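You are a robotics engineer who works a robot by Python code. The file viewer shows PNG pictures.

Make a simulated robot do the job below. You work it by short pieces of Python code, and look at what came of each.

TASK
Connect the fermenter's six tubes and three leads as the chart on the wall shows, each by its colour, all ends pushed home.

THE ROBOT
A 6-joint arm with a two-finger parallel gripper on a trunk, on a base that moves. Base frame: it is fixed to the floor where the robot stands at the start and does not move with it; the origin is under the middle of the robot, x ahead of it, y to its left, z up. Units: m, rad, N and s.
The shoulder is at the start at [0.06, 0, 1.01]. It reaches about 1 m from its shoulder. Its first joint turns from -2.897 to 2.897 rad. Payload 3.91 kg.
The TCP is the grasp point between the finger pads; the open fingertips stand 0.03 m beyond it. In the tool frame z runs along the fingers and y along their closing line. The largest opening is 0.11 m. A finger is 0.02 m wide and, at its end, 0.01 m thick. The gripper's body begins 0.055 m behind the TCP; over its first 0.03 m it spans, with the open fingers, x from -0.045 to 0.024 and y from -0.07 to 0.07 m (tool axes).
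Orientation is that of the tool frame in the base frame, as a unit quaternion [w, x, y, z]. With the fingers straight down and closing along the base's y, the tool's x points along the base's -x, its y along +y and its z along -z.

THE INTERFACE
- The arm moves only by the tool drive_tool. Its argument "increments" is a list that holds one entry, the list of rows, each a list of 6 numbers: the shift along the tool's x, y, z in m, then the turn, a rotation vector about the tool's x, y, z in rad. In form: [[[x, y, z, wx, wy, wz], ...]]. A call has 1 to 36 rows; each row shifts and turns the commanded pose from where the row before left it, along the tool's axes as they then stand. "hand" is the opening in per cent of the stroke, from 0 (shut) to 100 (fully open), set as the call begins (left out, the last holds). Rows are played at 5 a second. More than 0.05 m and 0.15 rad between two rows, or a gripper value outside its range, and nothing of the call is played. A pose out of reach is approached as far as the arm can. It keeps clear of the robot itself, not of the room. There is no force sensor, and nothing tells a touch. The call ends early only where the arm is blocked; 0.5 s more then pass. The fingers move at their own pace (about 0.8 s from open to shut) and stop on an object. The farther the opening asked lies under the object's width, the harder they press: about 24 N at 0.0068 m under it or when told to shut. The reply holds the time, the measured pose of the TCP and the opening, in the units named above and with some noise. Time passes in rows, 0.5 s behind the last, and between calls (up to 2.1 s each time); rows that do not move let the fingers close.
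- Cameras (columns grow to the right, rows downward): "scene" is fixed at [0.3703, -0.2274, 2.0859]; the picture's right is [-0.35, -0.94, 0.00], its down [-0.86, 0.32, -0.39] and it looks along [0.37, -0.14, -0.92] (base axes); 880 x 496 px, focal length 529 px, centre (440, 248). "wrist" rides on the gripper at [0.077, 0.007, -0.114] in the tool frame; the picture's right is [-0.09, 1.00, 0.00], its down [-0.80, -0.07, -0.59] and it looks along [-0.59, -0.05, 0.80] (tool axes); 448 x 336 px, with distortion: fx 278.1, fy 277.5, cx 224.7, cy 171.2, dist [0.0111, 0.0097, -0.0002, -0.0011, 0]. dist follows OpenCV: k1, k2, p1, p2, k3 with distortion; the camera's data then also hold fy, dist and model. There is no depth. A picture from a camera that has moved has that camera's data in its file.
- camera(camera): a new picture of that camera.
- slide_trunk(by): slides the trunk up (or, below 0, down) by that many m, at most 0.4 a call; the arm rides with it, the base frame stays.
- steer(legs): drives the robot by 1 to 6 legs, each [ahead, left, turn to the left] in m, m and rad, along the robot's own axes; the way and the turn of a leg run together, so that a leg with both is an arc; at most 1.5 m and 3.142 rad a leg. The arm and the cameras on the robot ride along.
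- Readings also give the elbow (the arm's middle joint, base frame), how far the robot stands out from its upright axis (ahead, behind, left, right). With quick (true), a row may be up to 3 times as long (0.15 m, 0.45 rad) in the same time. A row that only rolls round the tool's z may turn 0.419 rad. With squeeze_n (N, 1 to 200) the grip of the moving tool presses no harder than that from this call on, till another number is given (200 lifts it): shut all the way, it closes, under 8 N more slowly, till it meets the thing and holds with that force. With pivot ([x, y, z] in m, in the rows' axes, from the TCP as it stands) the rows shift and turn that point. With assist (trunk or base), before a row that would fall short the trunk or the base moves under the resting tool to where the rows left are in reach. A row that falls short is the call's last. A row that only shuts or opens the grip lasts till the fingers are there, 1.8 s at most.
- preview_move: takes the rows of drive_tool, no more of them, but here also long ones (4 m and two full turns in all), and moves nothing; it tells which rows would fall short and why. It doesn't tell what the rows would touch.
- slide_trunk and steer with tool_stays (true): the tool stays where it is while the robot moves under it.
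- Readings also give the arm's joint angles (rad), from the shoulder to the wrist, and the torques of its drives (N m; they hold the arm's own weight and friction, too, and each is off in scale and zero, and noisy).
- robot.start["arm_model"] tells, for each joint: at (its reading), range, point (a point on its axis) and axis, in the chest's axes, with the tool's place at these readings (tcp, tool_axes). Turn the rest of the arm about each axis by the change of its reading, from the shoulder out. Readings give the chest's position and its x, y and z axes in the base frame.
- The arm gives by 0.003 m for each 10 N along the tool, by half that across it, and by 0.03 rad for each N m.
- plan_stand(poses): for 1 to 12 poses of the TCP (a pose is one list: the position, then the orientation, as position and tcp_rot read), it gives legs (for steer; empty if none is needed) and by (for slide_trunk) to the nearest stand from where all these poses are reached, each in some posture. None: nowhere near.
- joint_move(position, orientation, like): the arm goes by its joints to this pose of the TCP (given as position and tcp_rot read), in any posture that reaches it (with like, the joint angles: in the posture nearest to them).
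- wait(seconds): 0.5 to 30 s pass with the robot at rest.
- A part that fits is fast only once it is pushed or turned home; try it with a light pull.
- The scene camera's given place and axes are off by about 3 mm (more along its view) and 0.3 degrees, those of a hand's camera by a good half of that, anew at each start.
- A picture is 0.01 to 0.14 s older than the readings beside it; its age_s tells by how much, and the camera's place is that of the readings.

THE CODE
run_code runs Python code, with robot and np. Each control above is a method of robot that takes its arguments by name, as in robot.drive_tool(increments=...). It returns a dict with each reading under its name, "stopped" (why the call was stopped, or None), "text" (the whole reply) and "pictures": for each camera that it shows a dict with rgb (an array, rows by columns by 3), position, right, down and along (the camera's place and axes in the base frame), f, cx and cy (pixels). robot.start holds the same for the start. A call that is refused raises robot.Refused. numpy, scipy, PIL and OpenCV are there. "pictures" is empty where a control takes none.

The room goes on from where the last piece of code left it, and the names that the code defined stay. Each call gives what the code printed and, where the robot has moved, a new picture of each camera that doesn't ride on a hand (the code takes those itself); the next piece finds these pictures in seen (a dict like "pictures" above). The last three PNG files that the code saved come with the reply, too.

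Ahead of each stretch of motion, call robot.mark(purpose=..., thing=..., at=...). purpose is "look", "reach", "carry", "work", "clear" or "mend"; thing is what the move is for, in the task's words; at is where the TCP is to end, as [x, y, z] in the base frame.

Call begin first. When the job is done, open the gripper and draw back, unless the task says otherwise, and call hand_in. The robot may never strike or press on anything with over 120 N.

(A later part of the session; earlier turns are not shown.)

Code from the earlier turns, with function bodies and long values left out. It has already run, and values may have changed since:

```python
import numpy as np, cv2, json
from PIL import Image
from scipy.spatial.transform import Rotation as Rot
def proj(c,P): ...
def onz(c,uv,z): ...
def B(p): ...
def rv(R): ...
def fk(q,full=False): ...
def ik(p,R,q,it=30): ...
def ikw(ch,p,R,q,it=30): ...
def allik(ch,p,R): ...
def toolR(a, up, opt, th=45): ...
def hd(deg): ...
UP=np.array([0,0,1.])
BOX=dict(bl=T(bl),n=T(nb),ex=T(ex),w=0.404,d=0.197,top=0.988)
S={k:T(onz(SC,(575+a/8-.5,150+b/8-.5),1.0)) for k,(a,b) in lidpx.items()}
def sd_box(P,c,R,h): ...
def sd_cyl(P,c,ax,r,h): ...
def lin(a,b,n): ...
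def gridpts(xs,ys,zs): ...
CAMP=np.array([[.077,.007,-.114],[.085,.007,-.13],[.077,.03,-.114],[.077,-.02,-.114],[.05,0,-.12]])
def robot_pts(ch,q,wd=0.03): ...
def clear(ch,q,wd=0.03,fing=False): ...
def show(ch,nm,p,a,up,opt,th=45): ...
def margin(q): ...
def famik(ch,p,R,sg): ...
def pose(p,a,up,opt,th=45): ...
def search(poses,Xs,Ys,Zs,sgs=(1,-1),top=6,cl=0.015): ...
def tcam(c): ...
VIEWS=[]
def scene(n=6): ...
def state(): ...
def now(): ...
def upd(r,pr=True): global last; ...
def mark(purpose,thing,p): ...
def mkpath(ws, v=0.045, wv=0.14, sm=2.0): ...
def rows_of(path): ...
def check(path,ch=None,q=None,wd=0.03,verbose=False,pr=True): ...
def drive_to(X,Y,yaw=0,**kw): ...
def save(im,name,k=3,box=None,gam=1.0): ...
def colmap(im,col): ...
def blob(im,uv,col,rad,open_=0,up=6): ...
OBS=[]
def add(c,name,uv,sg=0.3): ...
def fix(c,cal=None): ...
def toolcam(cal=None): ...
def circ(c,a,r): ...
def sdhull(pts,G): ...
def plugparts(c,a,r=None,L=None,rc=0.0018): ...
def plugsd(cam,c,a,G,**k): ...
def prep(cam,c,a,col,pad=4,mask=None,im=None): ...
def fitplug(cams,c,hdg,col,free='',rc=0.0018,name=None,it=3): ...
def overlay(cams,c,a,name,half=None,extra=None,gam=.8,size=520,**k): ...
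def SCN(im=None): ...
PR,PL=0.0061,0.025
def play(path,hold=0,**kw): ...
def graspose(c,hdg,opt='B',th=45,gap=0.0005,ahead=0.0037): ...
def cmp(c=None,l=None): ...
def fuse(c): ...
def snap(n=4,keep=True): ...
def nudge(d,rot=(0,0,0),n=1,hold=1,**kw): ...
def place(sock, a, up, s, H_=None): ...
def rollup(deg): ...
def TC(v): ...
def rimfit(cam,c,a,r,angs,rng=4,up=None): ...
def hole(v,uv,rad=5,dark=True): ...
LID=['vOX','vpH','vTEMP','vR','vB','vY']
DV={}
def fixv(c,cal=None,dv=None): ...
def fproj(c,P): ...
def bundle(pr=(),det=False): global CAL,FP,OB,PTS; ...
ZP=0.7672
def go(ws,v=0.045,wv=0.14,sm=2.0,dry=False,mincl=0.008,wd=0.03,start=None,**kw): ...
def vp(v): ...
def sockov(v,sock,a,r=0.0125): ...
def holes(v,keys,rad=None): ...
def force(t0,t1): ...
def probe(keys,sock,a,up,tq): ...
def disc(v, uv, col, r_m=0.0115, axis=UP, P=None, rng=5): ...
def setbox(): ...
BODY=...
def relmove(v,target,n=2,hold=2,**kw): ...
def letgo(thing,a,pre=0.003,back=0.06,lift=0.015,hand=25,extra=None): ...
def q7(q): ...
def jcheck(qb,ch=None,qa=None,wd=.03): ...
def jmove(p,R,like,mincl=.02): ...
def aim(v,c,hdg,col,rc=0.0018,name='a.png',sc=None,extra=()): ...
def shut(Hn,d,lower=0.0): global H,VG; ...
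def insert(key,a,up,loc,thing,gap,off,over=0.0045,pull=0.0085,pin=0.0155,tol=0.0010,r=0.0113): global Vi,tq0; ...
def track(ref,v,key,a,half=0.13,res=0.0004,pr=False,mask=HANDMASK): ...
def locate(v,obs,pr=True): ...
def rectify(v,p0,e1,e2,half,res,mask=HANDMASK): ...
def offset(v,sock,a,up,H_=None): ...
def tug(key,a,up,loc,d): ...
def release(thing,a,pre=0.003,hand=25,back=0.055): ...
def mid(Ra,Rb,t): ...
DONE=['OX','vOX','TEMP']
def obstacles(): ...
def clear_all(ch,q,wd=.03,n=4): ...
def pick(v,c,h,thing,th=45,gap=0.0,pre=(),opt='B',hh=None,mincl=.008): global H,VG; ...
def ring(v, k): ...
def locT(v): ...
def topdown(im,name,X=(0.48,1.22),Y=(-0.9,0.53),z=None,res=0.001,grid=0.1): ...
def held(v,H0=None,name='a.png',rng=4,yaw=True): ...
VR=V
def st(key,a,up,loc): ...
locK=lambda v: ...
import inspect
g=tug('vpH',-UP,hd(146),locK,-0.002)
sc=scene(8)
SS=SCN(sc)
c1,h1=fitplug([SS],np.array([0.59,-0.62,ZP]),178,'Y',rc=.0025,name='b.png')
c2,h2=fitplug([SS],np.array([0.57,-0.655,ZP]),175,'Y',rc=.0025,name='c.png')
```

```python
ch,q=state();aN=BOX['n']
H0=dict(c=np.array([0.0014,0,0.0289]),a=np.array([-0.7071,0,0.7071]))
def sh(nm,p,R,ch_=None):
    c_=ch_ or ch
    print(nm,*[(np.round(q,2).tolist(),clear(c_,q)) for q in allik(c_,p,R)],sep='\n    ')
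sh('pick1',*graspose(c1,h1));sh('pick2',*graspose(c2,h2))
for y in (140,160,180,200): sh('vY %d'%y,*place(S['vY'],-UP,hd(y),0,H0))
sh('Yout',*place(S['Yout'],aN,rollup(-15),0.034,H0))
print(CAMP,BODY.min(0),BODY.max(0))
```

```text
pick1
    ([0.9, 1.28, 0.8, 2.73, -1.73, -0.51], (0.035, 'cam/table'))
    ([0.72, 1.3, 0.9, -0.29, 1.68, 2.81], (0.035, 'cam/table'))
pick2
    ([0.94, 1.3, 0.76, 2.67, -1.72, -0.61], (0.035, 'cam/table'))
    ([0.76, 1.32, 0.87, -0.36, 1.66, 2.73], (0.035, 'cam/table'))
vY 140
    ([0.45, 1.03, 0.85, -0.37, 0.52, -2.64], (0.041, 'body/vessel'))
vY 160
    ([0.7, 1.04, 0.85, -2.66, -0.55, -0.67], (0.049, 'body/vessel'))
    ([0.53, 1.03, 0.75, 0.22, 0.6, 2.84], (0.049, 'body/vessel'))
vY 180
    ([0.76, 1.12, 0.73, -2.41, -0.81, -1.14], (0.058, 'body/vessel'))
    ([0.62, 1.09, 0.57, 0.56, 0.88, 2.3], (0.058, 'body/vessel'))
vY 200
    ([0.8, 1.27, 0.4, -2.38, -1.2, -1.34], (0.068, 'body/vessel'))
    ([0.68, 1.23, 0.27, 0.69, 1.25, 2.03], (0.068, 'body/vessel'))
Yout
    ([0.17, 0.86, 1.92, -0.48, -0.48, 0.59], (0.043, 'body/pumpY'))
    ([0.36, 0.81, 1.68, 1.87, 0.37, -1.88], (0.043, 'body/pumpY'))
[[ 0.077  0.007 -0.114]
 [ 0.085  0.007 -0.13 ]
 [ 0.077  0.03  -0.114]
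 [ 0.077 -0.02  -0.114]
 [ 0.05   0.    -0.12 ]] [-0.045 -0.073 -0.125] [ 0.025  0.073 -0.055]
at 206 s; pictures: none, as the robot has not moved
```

```python
pg,Rg=graspose(c1,h1);ph=pg-0.095*Rg[:,2]
qb,ok=ikw(ch,ph,Rg,[0.72,1.2,0.9,-0.29,1.68,2.81]);print(qb,ok);jcheck(qb)
for t in np.linspace(0,1,9):
    qq=q+(qb-q)*t;p_,R_=fk(qq)[:2];P_=ch[0]+ch[1]@p_;print(round(t,2),P_.round(3),(P_+ch[1]@R_@CAMP[0]).round(3),clear_all(ch,qq,n=2))
```

```text
[ 0.6827  1.3387  0.5852 -0.2799  1.9521  2.7665] True
joint path clear (0.0, 'fing/vessel', np.float64(0.29))
0.0 [ 1.019 -0.557  1.086] [ 0.993 -0.547  1.221] [(0.063, 'fing/plug_vOX'), (0.081, 'fing/plug_vpH')]
0.12 [ 0.982 -0.585  1.036] [ 0.937 -0.609  1.164] [(0.038, 'fing/vessel'), (0.057, 'fing/plug_vTEMP')]
0.25 [ 0.941 -0.607  0.991] [ 0.867 -0.628  1.105] [(0.011, 'fing/vessel'), (0.065, 'body/vessel')]
0.38 [ 0.896 -0.625  0.953] [ 0.812 -0.607  1.06 ] [(0.039, 'body/vessel'), (0.044, 'fing/vessel')]
0.5 [ 0.849 -0.637  0.92 ] [ 0.795 -0.572  1.029] [(0.036, 'body/vessel'), (0.07, 'fing/vessel')]
0.62 [ 0.802 -0.644  0.895] [ 0.811 -0.555  0.999] [(0.049, 'body/vessel'), (0.076, 'fore/vessel')]
0.75 [ 0.756 -0.648  0.876] [ 0.836 -0.575  0.962] [(0.057, 'fore/vessel'), (0.059, 'wrist/vessel')]
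0.88 [ 0.712 -0.648  0.863] [ 0.837 -0.629  0.918] [(0.05, 'fore/vessel'), (0.052, 'wrist/vessel')]
1.0 [ 0.672 -0.646  0.857] [ 0.798 -0.693  0.883] [(0.059, 'fore/vessel'), (0.061, 'wrist/vessel')]
at 206 s; pictures: none, as the robot has not moved
```

```python
ph=pg-0.055*Rg[:,2]+UP*0.025
qh,ok=ikw(ch,ph,Rg,qb);print(qh)
best=None
for pv,th_ in [((0.70,-0.60,1.02),10),((0.72,-0.60,1.05),0),((0.70,-0.60,1.0),20),((0.68,-0.61,0.98),25)]:
    Rv_=toolR(hd(h1),UP,'B',th_);qv,ok=ikw(ch,np.array(pv),Rv_,qh);print(pv,th_,qv.round(2),ok);jcheck(qv)
    print([ (ch[0]+ch[1]@fk(q+(qv-q)*t)[0]).round(2).tolist() for t in (.2,.4,.6,.8)])
```

```text
[ 0.6972  1.2755  0.7387 -0.2813  1.8616  2.7794]
(0.7, -0.6, 1.02) 10 [ 0.66  0.82  0.95 -0.06  1.53  2.8 ] True
joint path clear (0.054, 'fing/vessel', np.float64(0.29))
[[0.96, -0.58, 1.06], [0.89, -0.6, 1.04], [0.83, -0.61, 1.03], [0.76, -0.61, 1.02]]
(0.72, -0.6, 1.05) 0 [ 0.66  0.75  0.97 -0.    1.42  2.8 ] True
joint path clear (0.063, 'fing/plug_vOX', np.float64(0.0))
[[0.96, -0.58, 1.07], [0.9, -0.6, 1.06], [0.84, -0.61, 1.05], [0.78, -0.61, 1.05]]
(0.7, -0.6, 1.0) 20 [ 0.64  0.92  0.86 -0.11  1.69  2.82] True
joint path clear (0.042, 'fing/vessel', np.float64(0.29))
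[[0.96, -0.58, 1.05], [0.89, -0.6, 1.02], [0.83, -0.61, 1.01], [0.76, -0.61, 1.0]]
(0.68, -0.61, 0.98) 25 [ 0.66  0.96  0.87 -0.15  1.72  2.8 ] True
joint path clear (0.036, 'fing/vessel', np.float64(0.29))
[[0.95, -0.59, 1.04], [0.89, -0.61, 1.01], [0.81, -0.62, 0.99], [0.75, -0.62, 0.98]]
at 206 s; pictures: none, as the robot has not moved
```

```python
mark('reach','yellow tube',pg)
jmove(np.array([0.70,-0.60,1.02]),toolR(hd(h1),UP,'B',10),qh)
go([(ph,Rg)],hold=1)
v=snap(6);save(v['rgb'],'b.png',k=3,gam=.8)
c,h=aim(v,c1,h1,'Y',rc=.0025)
```

```text
joint path clear (0.054, 'fing/vessel', np.float64(0.29))
t 212.4 stop None tcp [ 0.7007 -0.5995  1.021 ] w 0.027 q [ 0.658  0.819  0.953 -0.056  1.536  2.805] chest [ 0.2177 -0.1811  1.0106]
rows 7 ok True minJ6 1.54 dq [0.01 0.1  0.05 0.05 0.07 0.01] clear (0.083, 'fore/vessel', 6) with fingers (0.065, 'fing/table', 6) end [ 0.7   1.28  0.74 -0.28  1.86  2.78]
t 214.2 stop None tcp [ 0.6445 -0.6389  0.8533] w 0.027 q [ 0.698  1.272  0.744 -0.284  1.855  2.78 ] chest [ 0.218  -0.1815  1.0106]
  err mm [ 0.4 -1.9 -0.3] mrad [-4.  -1.6  2. ]
plug [ 0.6046 -0.6234  0.7672] hdg 233.7 r,L [0.0065 0.025 ] pitch 0.0 rms 0.358
plug [ 0.5893 -0.6202  0.7672] hdg 340.6 r,L [0.0065 0.025 ] pitch 0.0 rms 0.281
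locate [ 1.8  0.6 -7.7  0.1 -0.9 -0.2] n 1 rms px 0.01
at 214 s; pictures: scene, b.png, a.png
```

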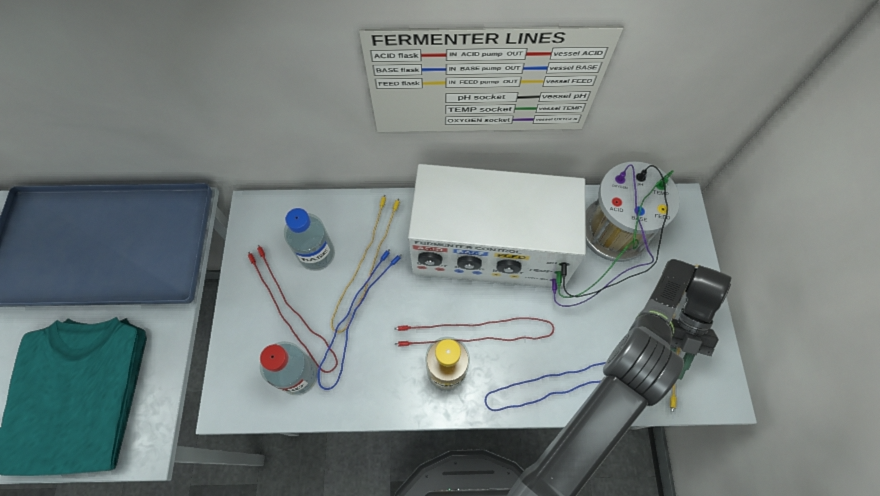

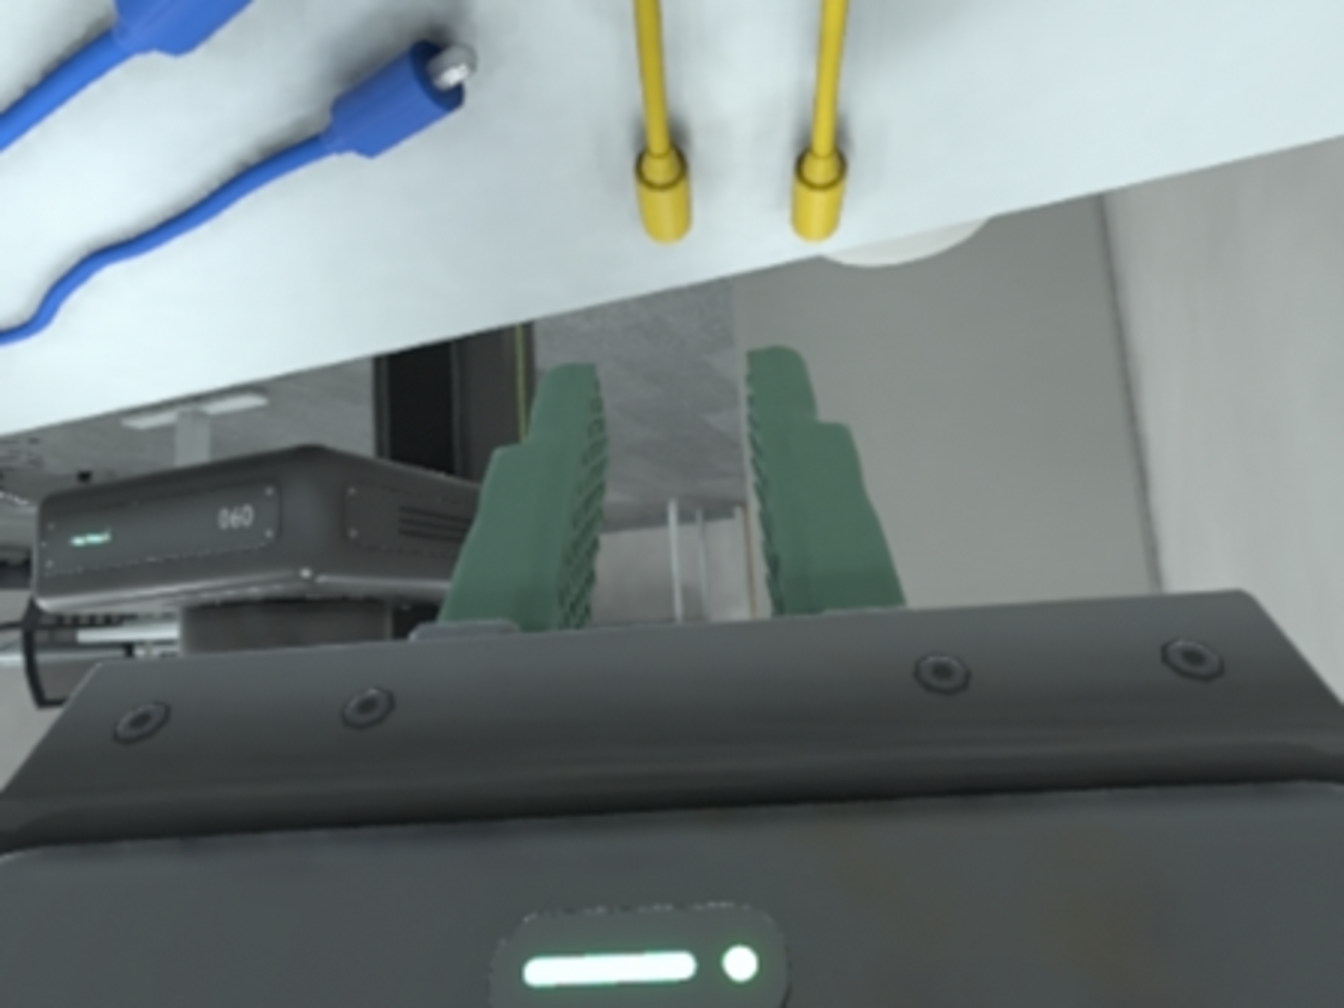

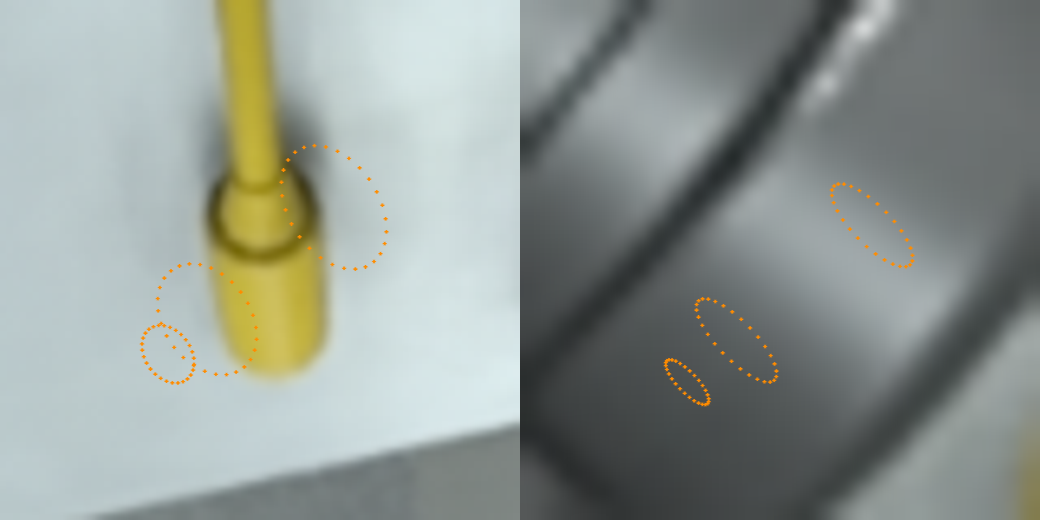

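```python
DV.pop(v['id'],None)
c,h=aim(v,c1,h1,'Y',rc=.0025,sc=sc)
SS=SCN(sc);cb,hb=fitplug([SS,fixv(v)],np.array([0.645,-0.585,ZP]),-80,'B',free='s',rc=.0025)
overlay([fixv(v),SS],cb,hd(hb),'b.png',rc=.0025,extra=[circ(cb+hd(hb)*(PL/2+L_),hd(hb),.003) for L_ in (0,0.010,0.013)])
cy,hy=fitplug([SS,fixv(v)],c,h,'Y',free='s',rc=.0025,name='c.png')
```

```text
plug [ 0.5892 -0.6195  0.7672] hdg 162.4 r,L [0.0065 0.025 ] pitch 0.0 rms 0.086
plug [ 0.5873 -0.6195  0.7672] hdg 161.0 r,L [0.0065 0.025 ] pitch 0.0 rms 0.088
locate [ 0.4  0.5 -0.3  0.2 -0.2 -0.2] n 1 rms px 0.01
plug [ 0.6458 -0.5833  0.7672] hdg -79.4 r,L [0.0062 0.0186] pitch 0.0 rms 0.178
plug [ 0.588  -0.6191  0.7672] hdg 161.0 r,L [0.0062 0.0232] pitch 0.0 rms 0.066
at 214 s; pictures: a.png, b.png, c.png
```

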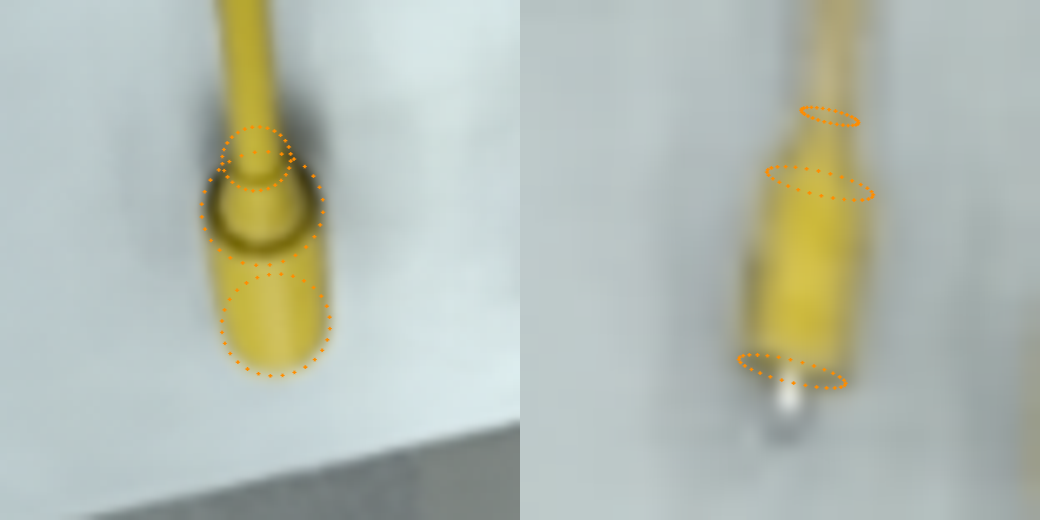

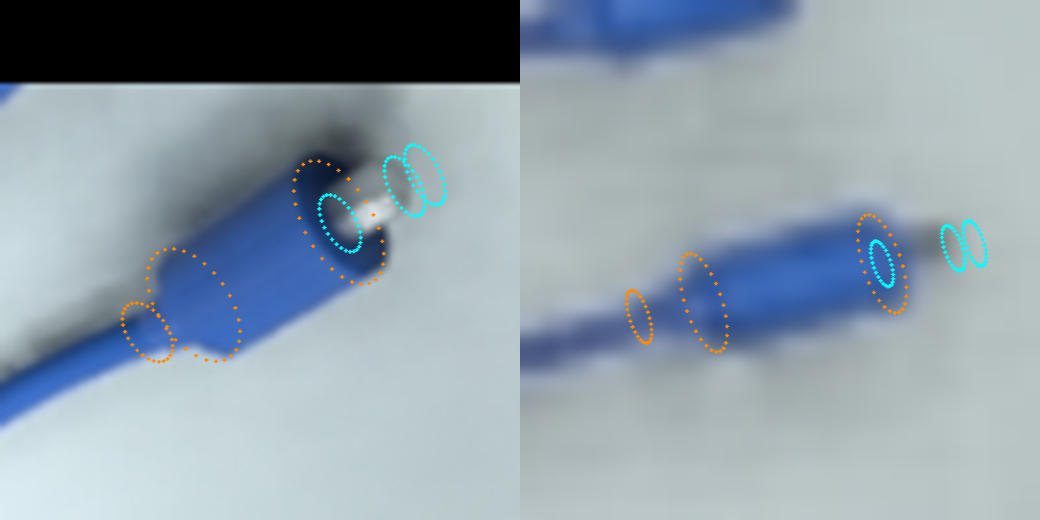

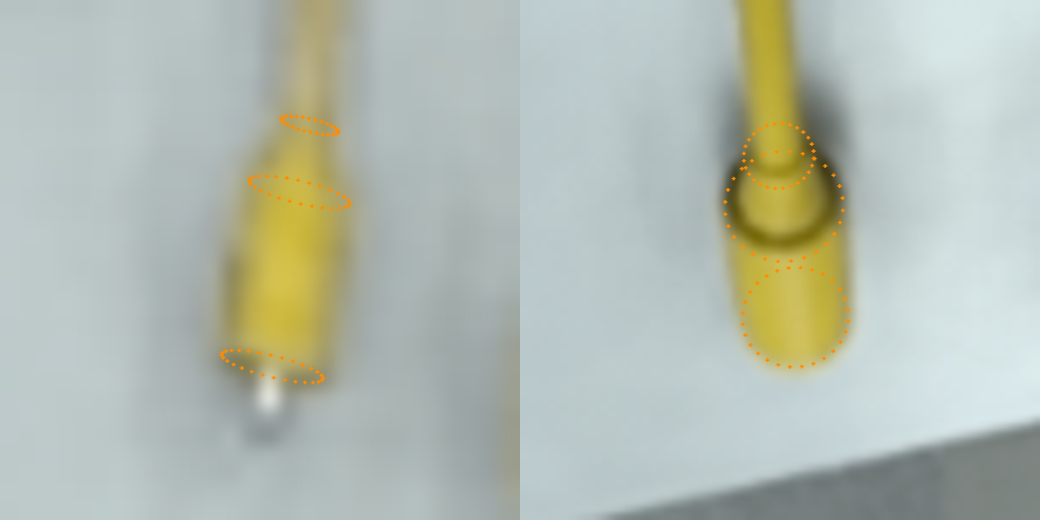

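```python
Hn,d=pick(v,c,h,'yellow tube');print(d)
```

```text
rows 6 ok True minJ6 1.68 dq [0.01 0.01 0.05 0.   0.06 0.01] clear (0.034, 'cam/table', 5) with fingers (0.001, 'fing/table', 5) end [ 0.72  1.3   0.9  -0.28  1.68  2.82]
t 215.8 stop None tcp [ 0.6039 -0.6243  0.7883] w 0.027 q [ 0.723  1.299  0.906 -0.281  1.677  2.824] chest [ 0.2179 -0.1814  1.0106]
  err mm [-1.9  0.6 -0.7] mrad [-0.8  0.7  3.1]
front, rear off (mm) [[-0.14, -0.43, -0.22], [-0.17, -0.5, 0.15]]
[-0.0002 -0.0005 -0.    ]
at 216 s; pictures: scene, a.png
```

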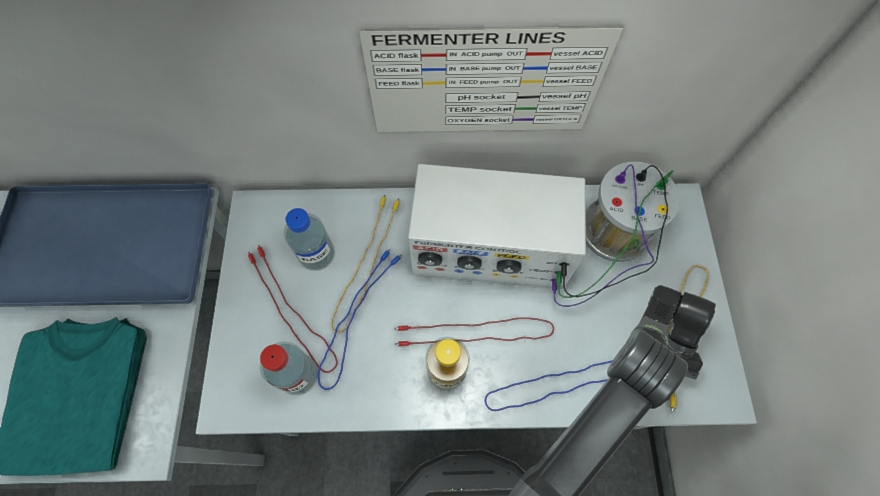

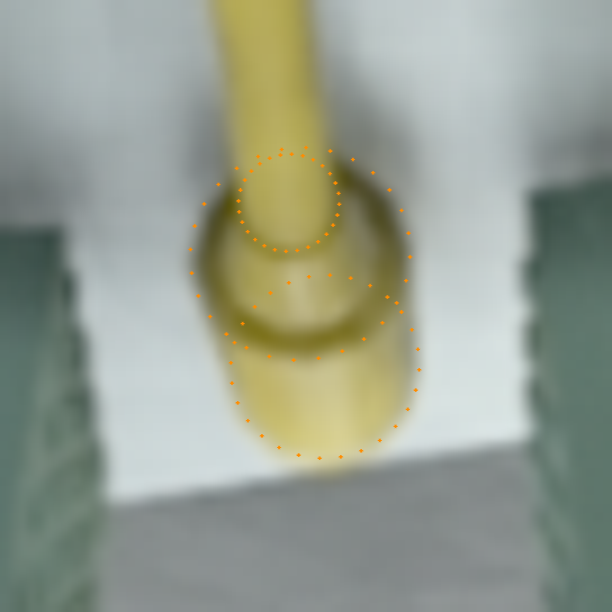

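```python
pg,Rg=graspose(c,h,gap=0);e=(VG['p']-pg)@hd(h);print(e)
H=shut(Hn,d-hd(h)*min(max(e,0),0.002)*0.8)
```

```text
0.0020326908187133174
t 216.4 stop None tcp [ 0.6069 -0.6252  0.7902] w 0.027 q [ 0.723  1.3    0.897 -0.281  1.684  2.822] chest [ 0.2179 -0.1814  1.0106]
t 217.7 stop None tcp [ 0.6068 -0.6251  0.7902] w 0.012 q [ 0.723  1.3    0.897 -0.281  1.684  2.822] chest [ 0.2179 -0.1814  1.0106]
front shift up -1.27 y 0.20 | rear up -0.63 y -0.28 mm
held {'c': array([ 0.0023, -0.    ,  0.0299]), 'a': array([-0.6889,  0.0116,  0.7248])} angle to z -43.5
at 218 s; pictures: scene, b.png
```

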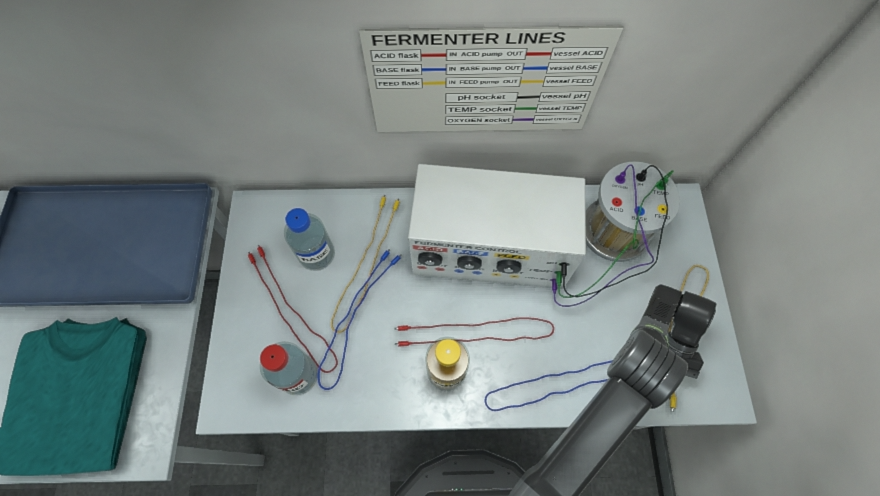

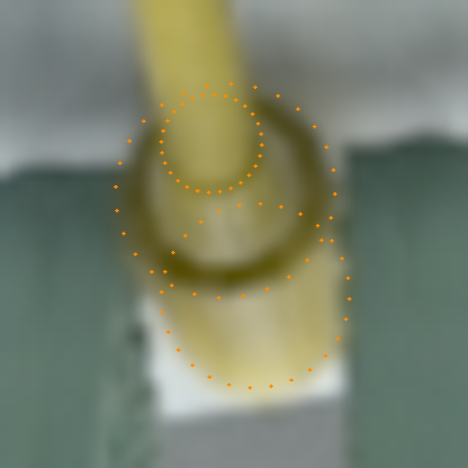

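```python
sc=scene(10);save(sc,'a.png',k=7,box=(540,150,700,320),gam=.8)
print([(i,x['id'],np.round(x['p'],3).tolist()) for i,x in list(enumerate(VIEWS))[-8:]])
```

```text
[(82, 82, [1.064, -0.583, 0.991]), (83, 83, [1.064, -0.583, 0.991]), (84, 84, [1.064, -0.584, 0.992]), (85, 85, [1.065, -0.585, 0.991]), (86, 86, [1.019, -0.557, 1.087]), (87, 87, [0.645, -0.639, 0.853]), (88, 88, [0.605, -0.625, 0.788]), (89, 89, [0.608, -0.626, 0.79])]
at 218 s; pictures: a.png
```

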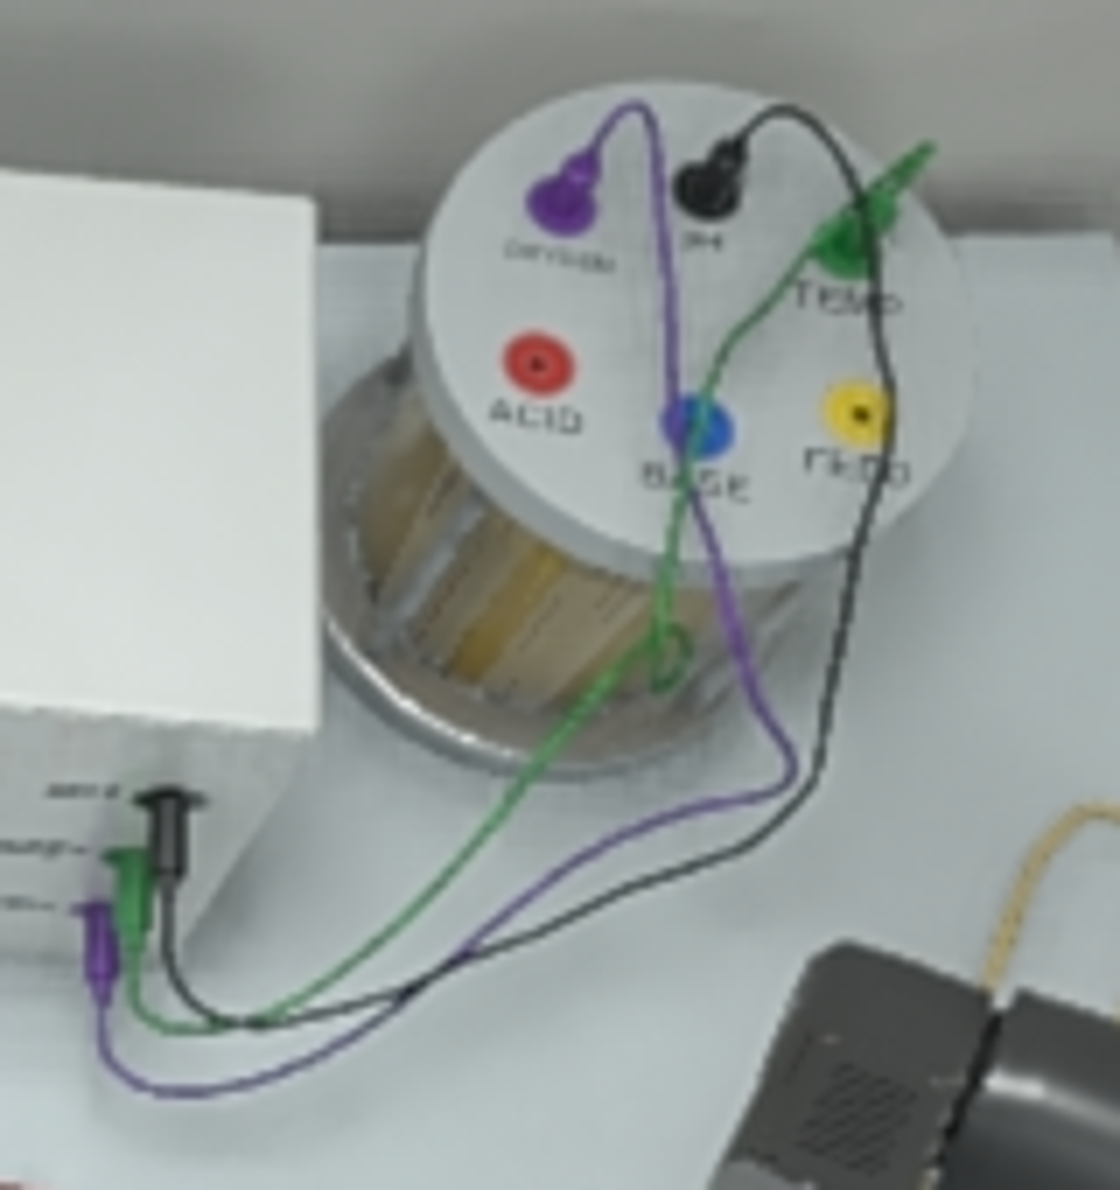

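```python
def curve3(ca,A,cb,Bp,z0=0.94,z1=1.08):
    Bp=np.array(Bp,float);Bd=np.concatenate([np.linspace(a,b,30) for a,b in zip(Bp[:-1],Bp[1:])]);out=[]
    for uv in A:
        zs=np.arange(z0,z1,.0005);P=np.array([onz(ca,np.array(uv,float),z) for z in zs]);U=proj(cb,P);d=np.linalg.norm(U[:,None]-Bd[None],axis=2).min(1);i=d.argmin();out.append(P[i]);print(P[i].round(4),round(d[i],2))
    return np.array(out)
sx=lambda L,k,o:[((np.array(p)+.5)/k-.5+o) for p in L]
SS=SCN(sc);W86=fixv(VIEWS[86])
Kc=curve3(W86,sx([(720,247),(800,280),(880,350),(925,430),(970,470),(1000,530),(1018,598)],3,(0,0)),SS,sx([(740,135),(785,107),(830,140),(865,210),(875,300),(890,400),(888,440),(875,500),(858,550),(835,660)],7,(540,150)))
print(S['vY'],S['vB'])
```

```text
[ 1.078  -0.6107  1.0115] 0.04
[ 1.0591 -0.6235  1.0065] 0.02
[ 1.0365 -0.6411  0.9715] 0.0
[ 1.0068 -0.6258  1.0005] 0.05
[ 0.9904 -0.6479  0.9465] 0.24
[ 0.9725 -0.6302  0.983 ] 0.31
[ 0.9655 -0.6018  1.0475] 0.02
[ 0.9932 -0.6323  0.9613] [ 0.99   -0.5759  0.9612]
at 218 s; pictures: none, as the robot has not moved
```

```python
up=hd(172);a=-UP
p0,R0=now();pv,Rv_=place(S['vY']+up*.012,a,up,0.05)
ws=[(p0+UP*.05+hd(161)*-.005,R0),(np.array([0.72,-0.67,0.96]),mid(R0,Rv_,.45)),(np.array([0.87,-0.70,1.05]),mid(R0,Rv_,.9)),(pv+np.array([-0.01,-0.035,0.012]),Rv_),(pv,Rv_,0.025)]
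path=go(ws,dry=True)
```

```text
rows 17 ok False minJ6 0.66 dq [0.09 0.33 0.47 0.28 0.89 2.65] clear (0.046, 'cam/table', 0) with fingers (0.013, 'fing/table', 0) end [0.76 1.01 0.93 2.02 0.69 3.83]
at 218 s; pictures: none, as the robot has not moved
```

```python
for y in (180,190):
    up=hd(y);pv,Rv_=place(S['vY']+up*.012,a,up,0.05)
    ws=[(p0+UP*.05+hd(161)*-.005,R0),(np.array([0.72,-0.67,0.96]),mid(R0,Rv_,.4)),(np.array([0.87,-0.70,1.04]),mid(R0,Rv_,.8)),(pv+np.array([-0.01,-0.035,0.012]),Rv_),(pv,Rv_,0.025)]
    path=go(ws,dry=True);ok,qs,cl=check(path,pr=False);print(qs[::2].round(2))
```

```text
rows 16 ok False minJ6 0.78 dq [0.09 0.33 0.47 0.28 0.89 2.65] clear (0.046, 'cam/table', 0) with fingers (0.013, 'fing/table', 0) end [0.79 1.05 0.84 1.85 0.81 3.98]
[[ 0.72  1.3   0.9  -0.28  1.68  2.82]
 [ 0.82  0.92  1.35  0.02  0.84  5.45]
 [ 0.84  0.84  1.29  0.22  0.82  5.27]
 [ 0.87  0.8   1.2   0.5   0.8   5.04]
 [ 0.89  0.83  1.09  0.81  0.78  4.81]
 [ 0.89  0.89  0.95  1.14  0.78  4.57]
 [ 0.87  0.98  0.83  1.5   0.8   4.3 ]
 [ 0.81  1.05  0.8   1.8   0.82  4.05]
 [ 0.79  1.05  0.84  1.85  0.81  3.98]]
rows 17 ok False minJ6 0.80 dq [0.09 0.33 0.47 0.28 0.89 2.65] clear (0.046, 'cam/table', 0) with fingers (0.012, 'fing/table', 0) end [0.81 1.11 0.7  1.7  0.98 4.13]
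[[ 0.72  1.3   0.9  -0.28  1.68  2.82]
 [ 0.82  0.93  1.35  0.02  0.84  5.45]
 [ 0.84  0.85  1.28  0.22  0.85  5.26]
 [ 0.88  0.82  1.18  0.49  0.87  5.02]
 [ 0.91  0.84  1.06  0.76  0.89  4.8 ]
 [ 0.91  0.91  0.92  1.04  0.93  4.61]
 [ 0.91  1.    0.76  1.31  0.97  4.45]
 [ 0.86  1.1   0.65  1.59  1.    4.25]
 [ 0.82  1.11  0.69  1.7   0.99  4.14]]
at 218 s; pictures: none, as the robot has not moved
```

```python
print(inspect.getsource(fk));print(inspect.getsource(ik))
import types
used=set()
for n,f in list(globals().items()):
    if isinstance(f,types.FunctionType):
        def walk(co):
            used.update(co.co_names)
            for k in co.co_consts:
                if isinstance(k,types.CodeType): walk(k)
        walk(f.__code__)
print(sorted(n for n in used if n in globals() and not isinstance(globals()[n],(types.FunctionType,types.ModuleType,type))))
am=robot.start['arm_model'];print({k:v for k,v in am.items() if k in('tcp','tool_axes')})
```

```text
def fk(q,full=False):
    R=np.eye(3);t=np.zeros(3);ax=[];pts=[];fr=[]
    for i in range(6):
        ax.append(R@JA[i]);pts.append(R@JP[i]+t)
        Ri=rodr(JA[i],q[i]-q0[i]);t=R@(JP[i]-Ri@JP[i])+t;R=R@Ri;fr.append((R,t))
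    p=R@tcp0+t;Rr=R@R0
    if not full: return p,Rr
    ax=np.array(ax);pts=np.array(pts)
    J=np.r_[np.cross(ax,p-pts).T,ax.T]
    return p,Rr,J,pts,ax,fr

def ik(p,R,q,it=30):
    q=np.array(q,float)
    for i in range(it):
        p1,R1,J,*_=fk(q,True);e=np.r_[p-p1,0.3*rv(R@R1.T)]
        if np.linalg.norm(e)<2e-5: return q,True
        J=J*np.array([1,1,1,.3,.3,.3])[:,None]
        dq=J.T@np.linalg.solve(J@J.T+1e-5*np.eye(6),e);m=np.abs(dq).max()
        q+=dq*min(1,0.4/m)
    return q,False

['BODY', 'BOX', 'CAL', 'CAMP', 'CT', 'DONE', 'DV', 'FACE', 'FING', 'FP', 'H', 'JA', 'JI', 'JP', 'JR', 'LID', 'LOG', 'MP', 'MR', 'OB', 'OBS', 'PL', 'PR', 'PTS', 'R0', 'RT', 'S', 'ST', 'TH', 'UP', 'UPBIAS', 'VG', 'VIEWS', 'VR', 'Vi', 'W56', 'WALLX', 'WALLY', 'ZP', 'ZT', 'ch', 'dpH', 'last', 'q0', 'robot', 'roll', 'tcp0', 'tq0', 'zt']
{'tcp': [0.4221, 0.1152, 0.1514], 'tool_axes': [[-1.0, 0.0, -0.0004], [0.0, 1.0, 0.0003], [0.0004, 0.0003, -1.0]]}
at 218 s; pictures: none, as the robot has not moved
```

```python
R0=Rot.from_matrix(np.array(am['tool_axes']).T).as_matrix()
pa,Ra=now();ch,q=state();p_,R_=fk(q);print((ch[0]+ch[1]@p_-pa).round(4),rv(ch[1]@R_@Ra.T).round(4))
for y in (172,):
    up=hd(y);pv,Rv_=place(S['vY']+up*.012,a,up,0.05)
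    ws=[(pa+UP*.05+hd(161)*-.005,Ra),(np.array([0.72,-0.67,0.96]),mid(Ra,Rv_,.45)),(np.array([0.87,-0.70,1.04]),mid(Ra,Rv_,.85)),(pv+np.array([-0.01,-0.035,0.012]),Rv_),(pv,Rv_,0.025)]
    path=go(ws,dry=True);ok,qs,cl=check(path,pr=False);print(qs[::2].round(2))
```

```text
[-0.0018 -0.0004  0.001 ] [-0.0011  0.0003 -0.0019]
rows 17 ok True minJ6 0.84 dq [0.04 0.06 0.05 0.07 0.1  0.03] clear (0.046, 'cam/table', 0) with fingers (0.012, 'fing/table', 0) end [0.58 0.99 0.64 0.4  0.84 2.55]
[[ 0.72  1.3   0.9  -0.28  1.68  2.82]
 [ 0.72  1.24  0.89 -0.27  1.73  2.8 ]
 [ 0.72  1.13  0.86 -0.2   1.66  2.75]
 [ 0.73  1.05  0.82 -0.1   1.55  2.7 ]
 [ 0.73  0.99  0.76  0.02  1.44  2.65]
 [ 0.73  0.99  0.66  0.15  1.31  2.61]
 [ 0.71  1.01  0.56  0.29  1.17  2.56]
 [ 0.65  1.01  0.55  0.39  0.97  2.54]
 [ 0.59  0.99  0.62  0.4   0.86  2.55]]
at 218 s; pictures: none, as the robot has not moved
```

```python
mark('carry','yellow tube',place(S['vY'],a,up,0.02)[0])
go(ws,hold=2)
v=snap(6);save(v['rgb'],'b.png',k=3,gam=.8)
H=held(v,H,name='a.png',rng=3)
```

```text
rows 17 ok True minJ6 0.84 dq [0.04 0.06 0.05 0.07 0.1  0.03] clear (0.046, 'cam/table', 0) with fingers (0.012, 'fing/table', 0) end [0.58 0.99 0.64 0.4  0.84 2.55]
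t 221.6 stop None tcp [ 0.9593 -0.6276  1.0438] w 0.012 q [0.585 0.986 0.641 0.398 0.845 2.562] chest [ 0.2182 -0.1811  1.0106]
  err mm [-0.4 -0.6 -0.2] mrad [-0.6  1.8 -6.2]
front shift up -0.16 y -0.26 | rear up 0.73 y 0.04 mm
held {'c': array([ 0.0021, -0.0001,  0.0297]), 'a': array([-0.6627, -0.007 ,  0.7488])} angle to z -41.5
at 222 s; pictures: scene, b.png, a.png
```

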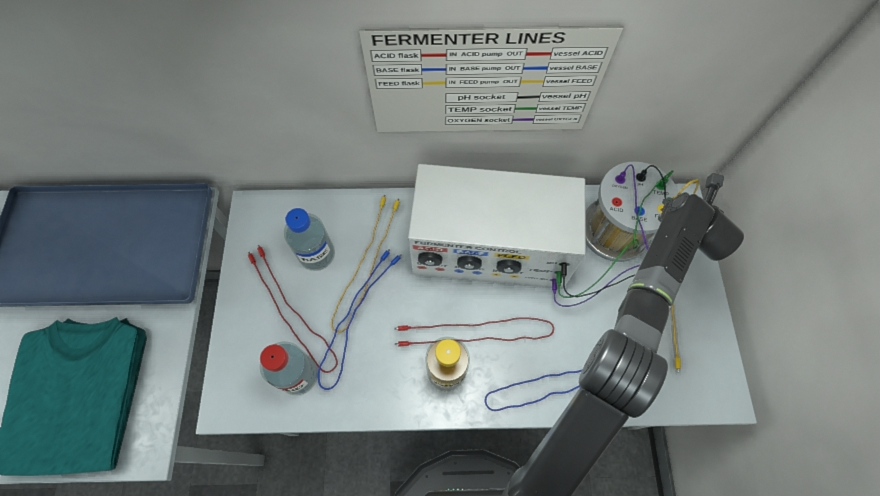

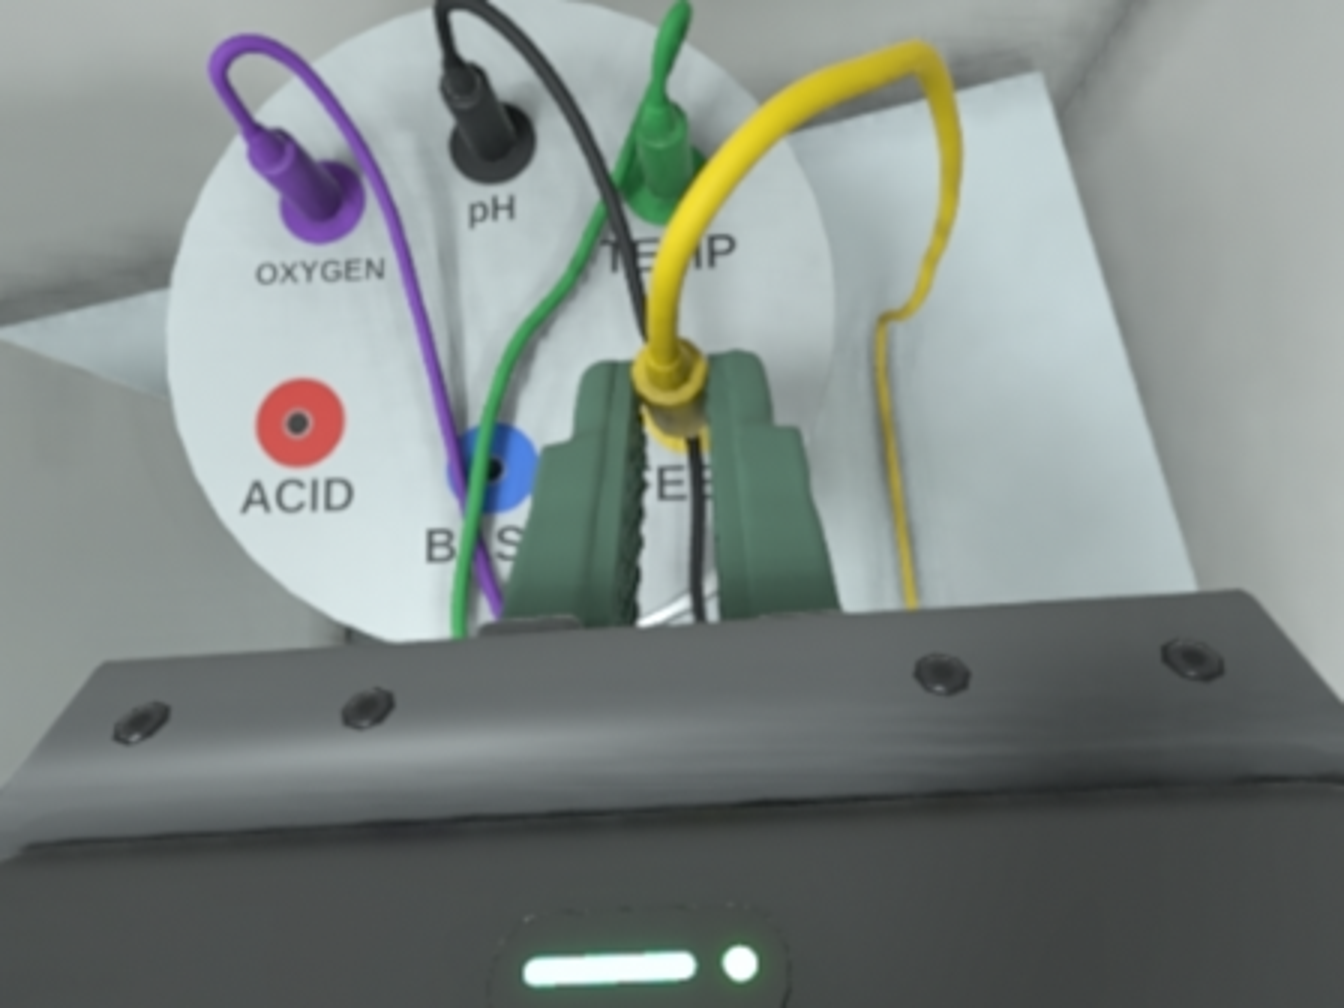

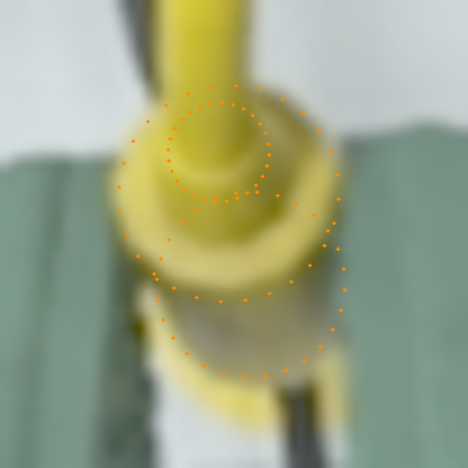

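```python
VL=v
o=holes(v,['vR']);t_=track(VR,v,'vpH',-UP,pr=True);print(o,proj(fixv(v),S['vR']));locate(v,o+t_)
print('vY px*3',proj(fixv(v),S['vY'])*3+1,'vB',proj(fixv(v),S['vB'])*3+1)
locate(VIEWS[86],holes(VIEWS[86],['vY'])+track(VR,VIEWS[86],'vpH',-UP));W86=fixv(VIEWS[86])
Kc=curve3(W86,sx([(800,280),(840,310),(880,350),(905,395),(925,430),(950,453),(970,470),(1000,530),(1018,598)],3,(0,0)),fixv(v),sx([(470,5),(530,55),(580,135),(615,220),(645,330),(675,390),(695,440),(699,520),(699,620)],3,(0,0)))
offset(v,S['vY'],a,up)
```

```text
[('vR', array([ 98.7415, 140.6735]))] [ 96.6817 139.9569]
locate [ 0.7  1.1  0.7  0.7 -0.4 -0.1] n 1 rms px 0.01
vY px*3 [689.6926 407.3958] vB [489.4229 467.2628]
locate [ 0.1  1.3 -0.4  0.8 -0.3 -0.7] n 2 rms px 0.11
[ 1.0559 -0.6183  1.017 ] 0.22
[ 1.0442 -0.6226  1.0135] 0.23
[ 1.03   -0.6253  1.01  ] 0.28
[ 1.0177 -0.6261  1.0005] 0.19
[ 1.0072 -0.6265  0.994 ] 0.35
[ 0.9981 -0.6281  0.993 ] 0.23
[ 0.9912 -0.6298  0.992 ] 0.15
[ 0.9722 -0.6303  0.978 ] 0.31
[ 0.9521 -0.6256  0.9655] 0.16
gap 50.5 mm | pin tip off: up 11.85 left -0.90 mm | tilt up -2.0 left -1.0 deg
at 222 s; pictures: none, as the robot has not moved
```

```python
H['a']=np.array([-np.sin(np.radians(42.7)),0,np.cos(np.radians(42.7))])
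side=np.array([0,-1.,0])
w1=place(S['vY']+side*.027,a,up,0.046);w2=place(S['vY']+side*.029,a,up,0.0145)
go([w1+(0.025,),w2+(0.02,)],start=vp(v),hold=2)
v=snap(6);save(v['rgb'],'b.png',k=3,gam=.8)
print([ (o[0]['id'],o[1]) for o in OBS if o[1] in('vY','vR','vB')])
```

```text
rows 5 ok True minJ6 0.84 dq [0.01 0.04 0.08 0.01 0.04 0.01] clear (0.07, 'body/vessel', 4) with fingers (0.019, 'fing/vessel', 4) end [0.61 1.1  0.51 0.4  0.88 2.52]
t 223.2 stop None tcp [ 0.971  -0.6613  1.0087] w 0.012 q [0.613 1.1   0.51  0.405 0.881 2.52 ] chest [ 0.2183 -0.1812  1.0106]
  err mm [-0.7 -2.6 -0.4] mrad [-2.3 -1.5 -1. ]
[('S', 'vR'), ('S', 'vB'), ('S', 'vY'), (19, 'vY'), (19, 'vB'), (20, 'vY')]
at 223 s; pictures: scene, b.png
```

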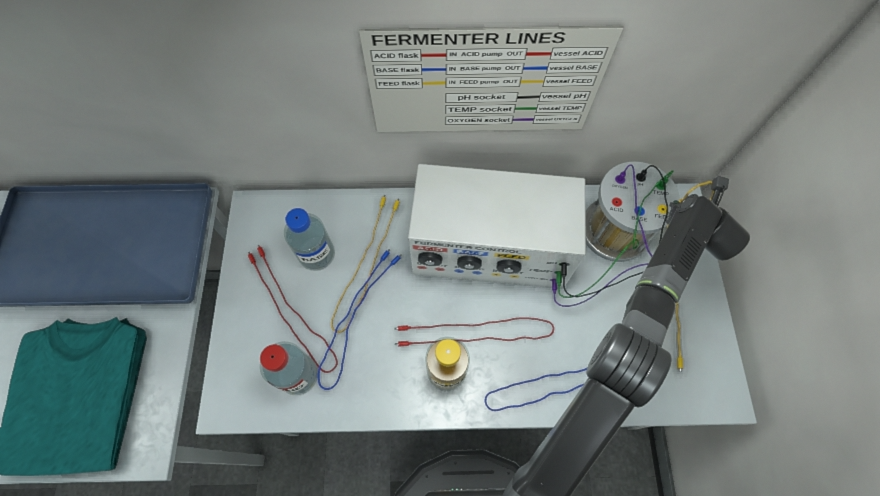

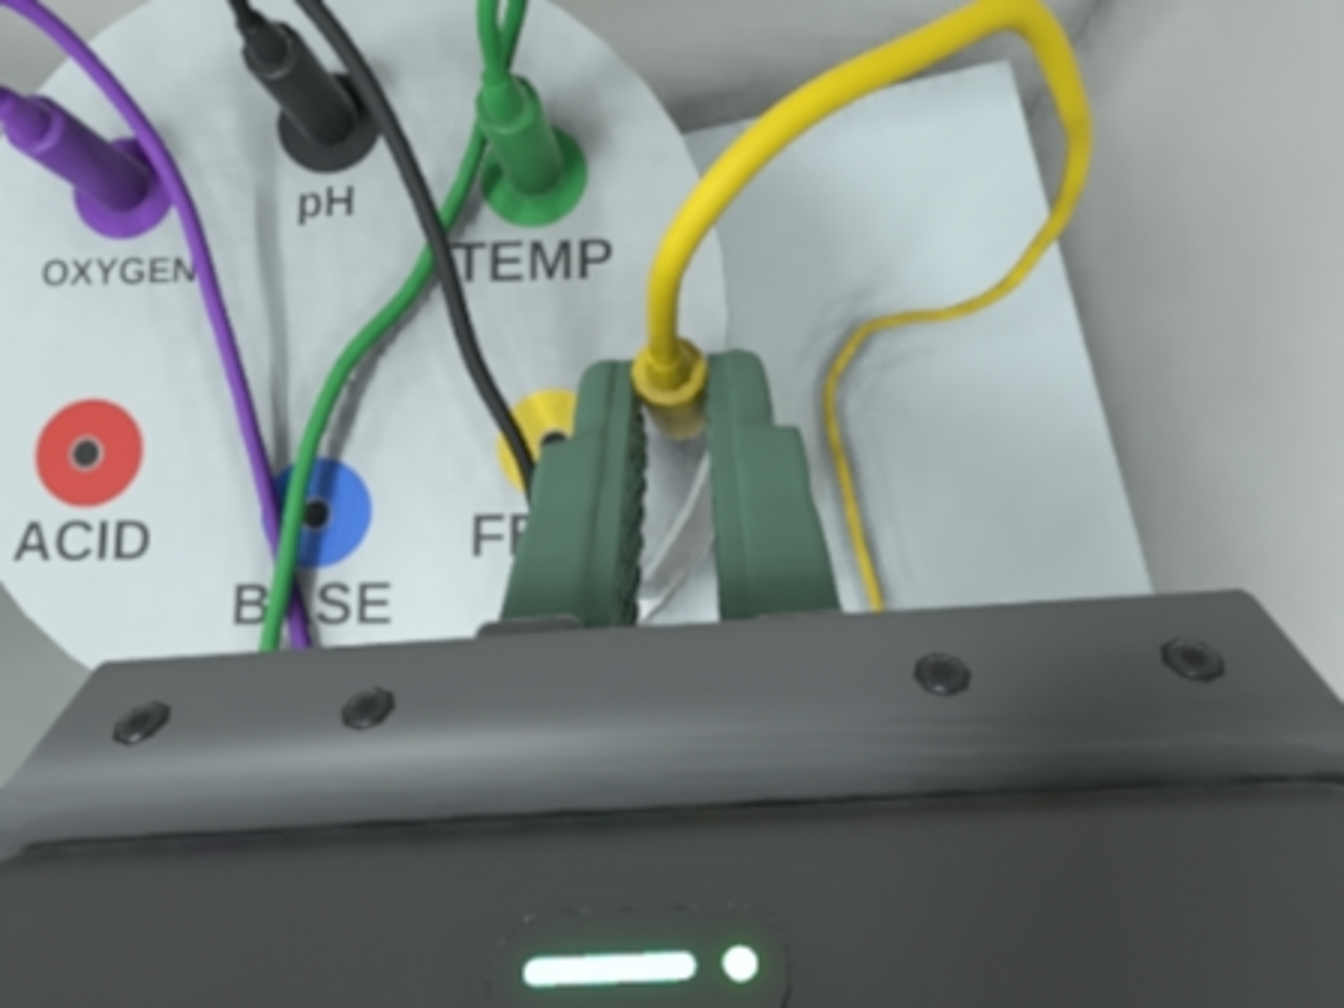

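```python
V2=v
px=lambda u,w:(np.array([u,w])+.5)/3-.5
o2={'vR':hole(v,px(86,453),7),'vB':hole(v,px(317,514),6),'vY':disc(v,px(553,442),'Y',P=S['vY'],r_m=.0115,rng=3),
    'vTEMP':disc(v,px(533,176),'G',P=S['vTEMP'],r_m=.0115,rng=3),'vpH':disc(v,px(328,124),'K',P=S['vpH'],r_m=.0115,rng=3),'vOX':disc(v,px(123,188),'P',P=S['vOX'],r_m=.0115,rng=3)}
print({k:(u*3+1).round(1) for k,u in o2.items()},disc(v,px(88,453),'R',P=S['vR'],rng=3)*3+1,disc(v,px(317,514),'B',P=S['vB'],rng=3)*3+1)
for k,u in o2.items(): add(v,k,u,.2 if k in('vR','vB') else .35)
o1={'vR':hole(VL,px(297,423),6),'vB':disc(VL,px(493,468),'B',P=S['vB'],rng=3),'vTEMP':disc(VL,px(666,184),'G',P=S['vTEMP'],rng=3),'vpH':disc(VL,px(492,144),'K',P=S['vpH'],rng=3),'vOX':disc(VL,px(322,202),'P',P=S['vOX'],rng=3)}
for k,u in o1.items(): add(VL,k,u,.2 if k=='vR' else .35)
w=VIEWS[86];o0={'vY':hole(w,px(943,481),5),'vR':disc(w,px(627,627),'R',P=S['vR'],rng=3),'vTEMP':disc(w,px(835,313),'G',P=S['vTEMP'],rng=3),'vpH':disc(w,px(677,338),'K',P=S['vpH'],rng=3)}
for k,u in o0.items(): add(w,k,u,.2 if k=='vY' else .4)
Sold={k:S[k].copy() for k in S};bundle(pr=LID)
print({k:((S[k]-Sold[k])*1000).round(1).tolist() for k in S})
im=np.array(Image.fromarray(np.clip(v['rgb'],0,255).astype(np.uint8)).resize((448*4,336*4),Image.BICUBIC))
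for k in LID:
    for r_ in (.0115,.003):
        for q_ in proj(fixv(v),circ(S[k],UP,r_)): cv2.circle(im,tuple(np.round(((q_+.5)*4-.5)*16).astype(int).tolist()),20,(255,0,255),-1,cv2.LINE_AA,4)
Image.fromarray(im[:850,:1100]).save('a.png');offset(v,S['vY'],a,up)
```

```text
{'vR': array([ 85.5, 453.1]), 'vB': array([314.8, 514. ]), 'vY': array([550.9, 443.5]), 'vTEMP': array([533.6, 175.1]), 'vpH': array([328.6, 123.7]), 'vOX': array([125.7, 187.1])} [ 88.9 452.1] [316.1 511.9]
cal [ 1.  -1.2 -0.3 -1.8 -3.8  0.  -1.4  0.7 -1.4 -2.8  2.   2.4] cost 62.4 box yaw -7.05 outliers [(19, 'vOX', [-0.3, -0.8]), (90, 'vTEMP', [2.0, 1.6]), (86, 'vR', [0.0, 1.2])] last dv [ 0.1  0.9  0.1  0.4 -0.3  0.4]
vOX [ 1.0773 -0.5439  0.9596] [0.6 0.4 1. ]
vpH [ 1.0823 -0.5956  0.9596] [0.6 0.4 1. ]
vTEMP [ 1.0581 -0.6412  0.9597] [0.6 0.5 1. ]
vR [ 1.0151 -0.526   0.9597] [0.5 0.4 1. ]
vB [ 0.9897 -0.577   0.9596] [0.5 0.4 1. ]
vY [ 0.9937 -0.6335  0.9597] [0.6 0.5 1. ]
{'vOX': [0.8, -1.2, -1.6], 'vpH': [0.5, -1.1, -1.6], 'vTEMP': [0.7, -1.1, -1.5], 'vR': [0.4, -0.3, -1.6], 'vB': [-0.3, -1.1, -1.6], 'vY': [0.5, -1.1, -1.6], 'Rin': [0.1, -0.3, -0.1], 'Rout': [0.0, -0.3, -0.1], 'Bin': [-0.0, -0.3, -0.1], 'Bout': [-0.0, -0.3, -0.1], 'Yin': [-0.1, -0.3, -0.1], 'Yout': [-0.1, -0.2, -0.1], 'pH': [-0.1, 0.2, 0.7], 'TEMP': [-0.2, -0.1, -0.1], 'OX': [-0.2, -0.1, -0.1], 'fR': [0.0, 0.0, 0.0], 'fB': [0.0, 0.0, 0.0], 'fY': [-0.0, 0.0, -0.1]}
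gap 16.1 mm | pin tip off: up -2.49 left 29.86 mm | tilt up -0.1 left 0.1 deg
at 223 s; pictures: a.png
```

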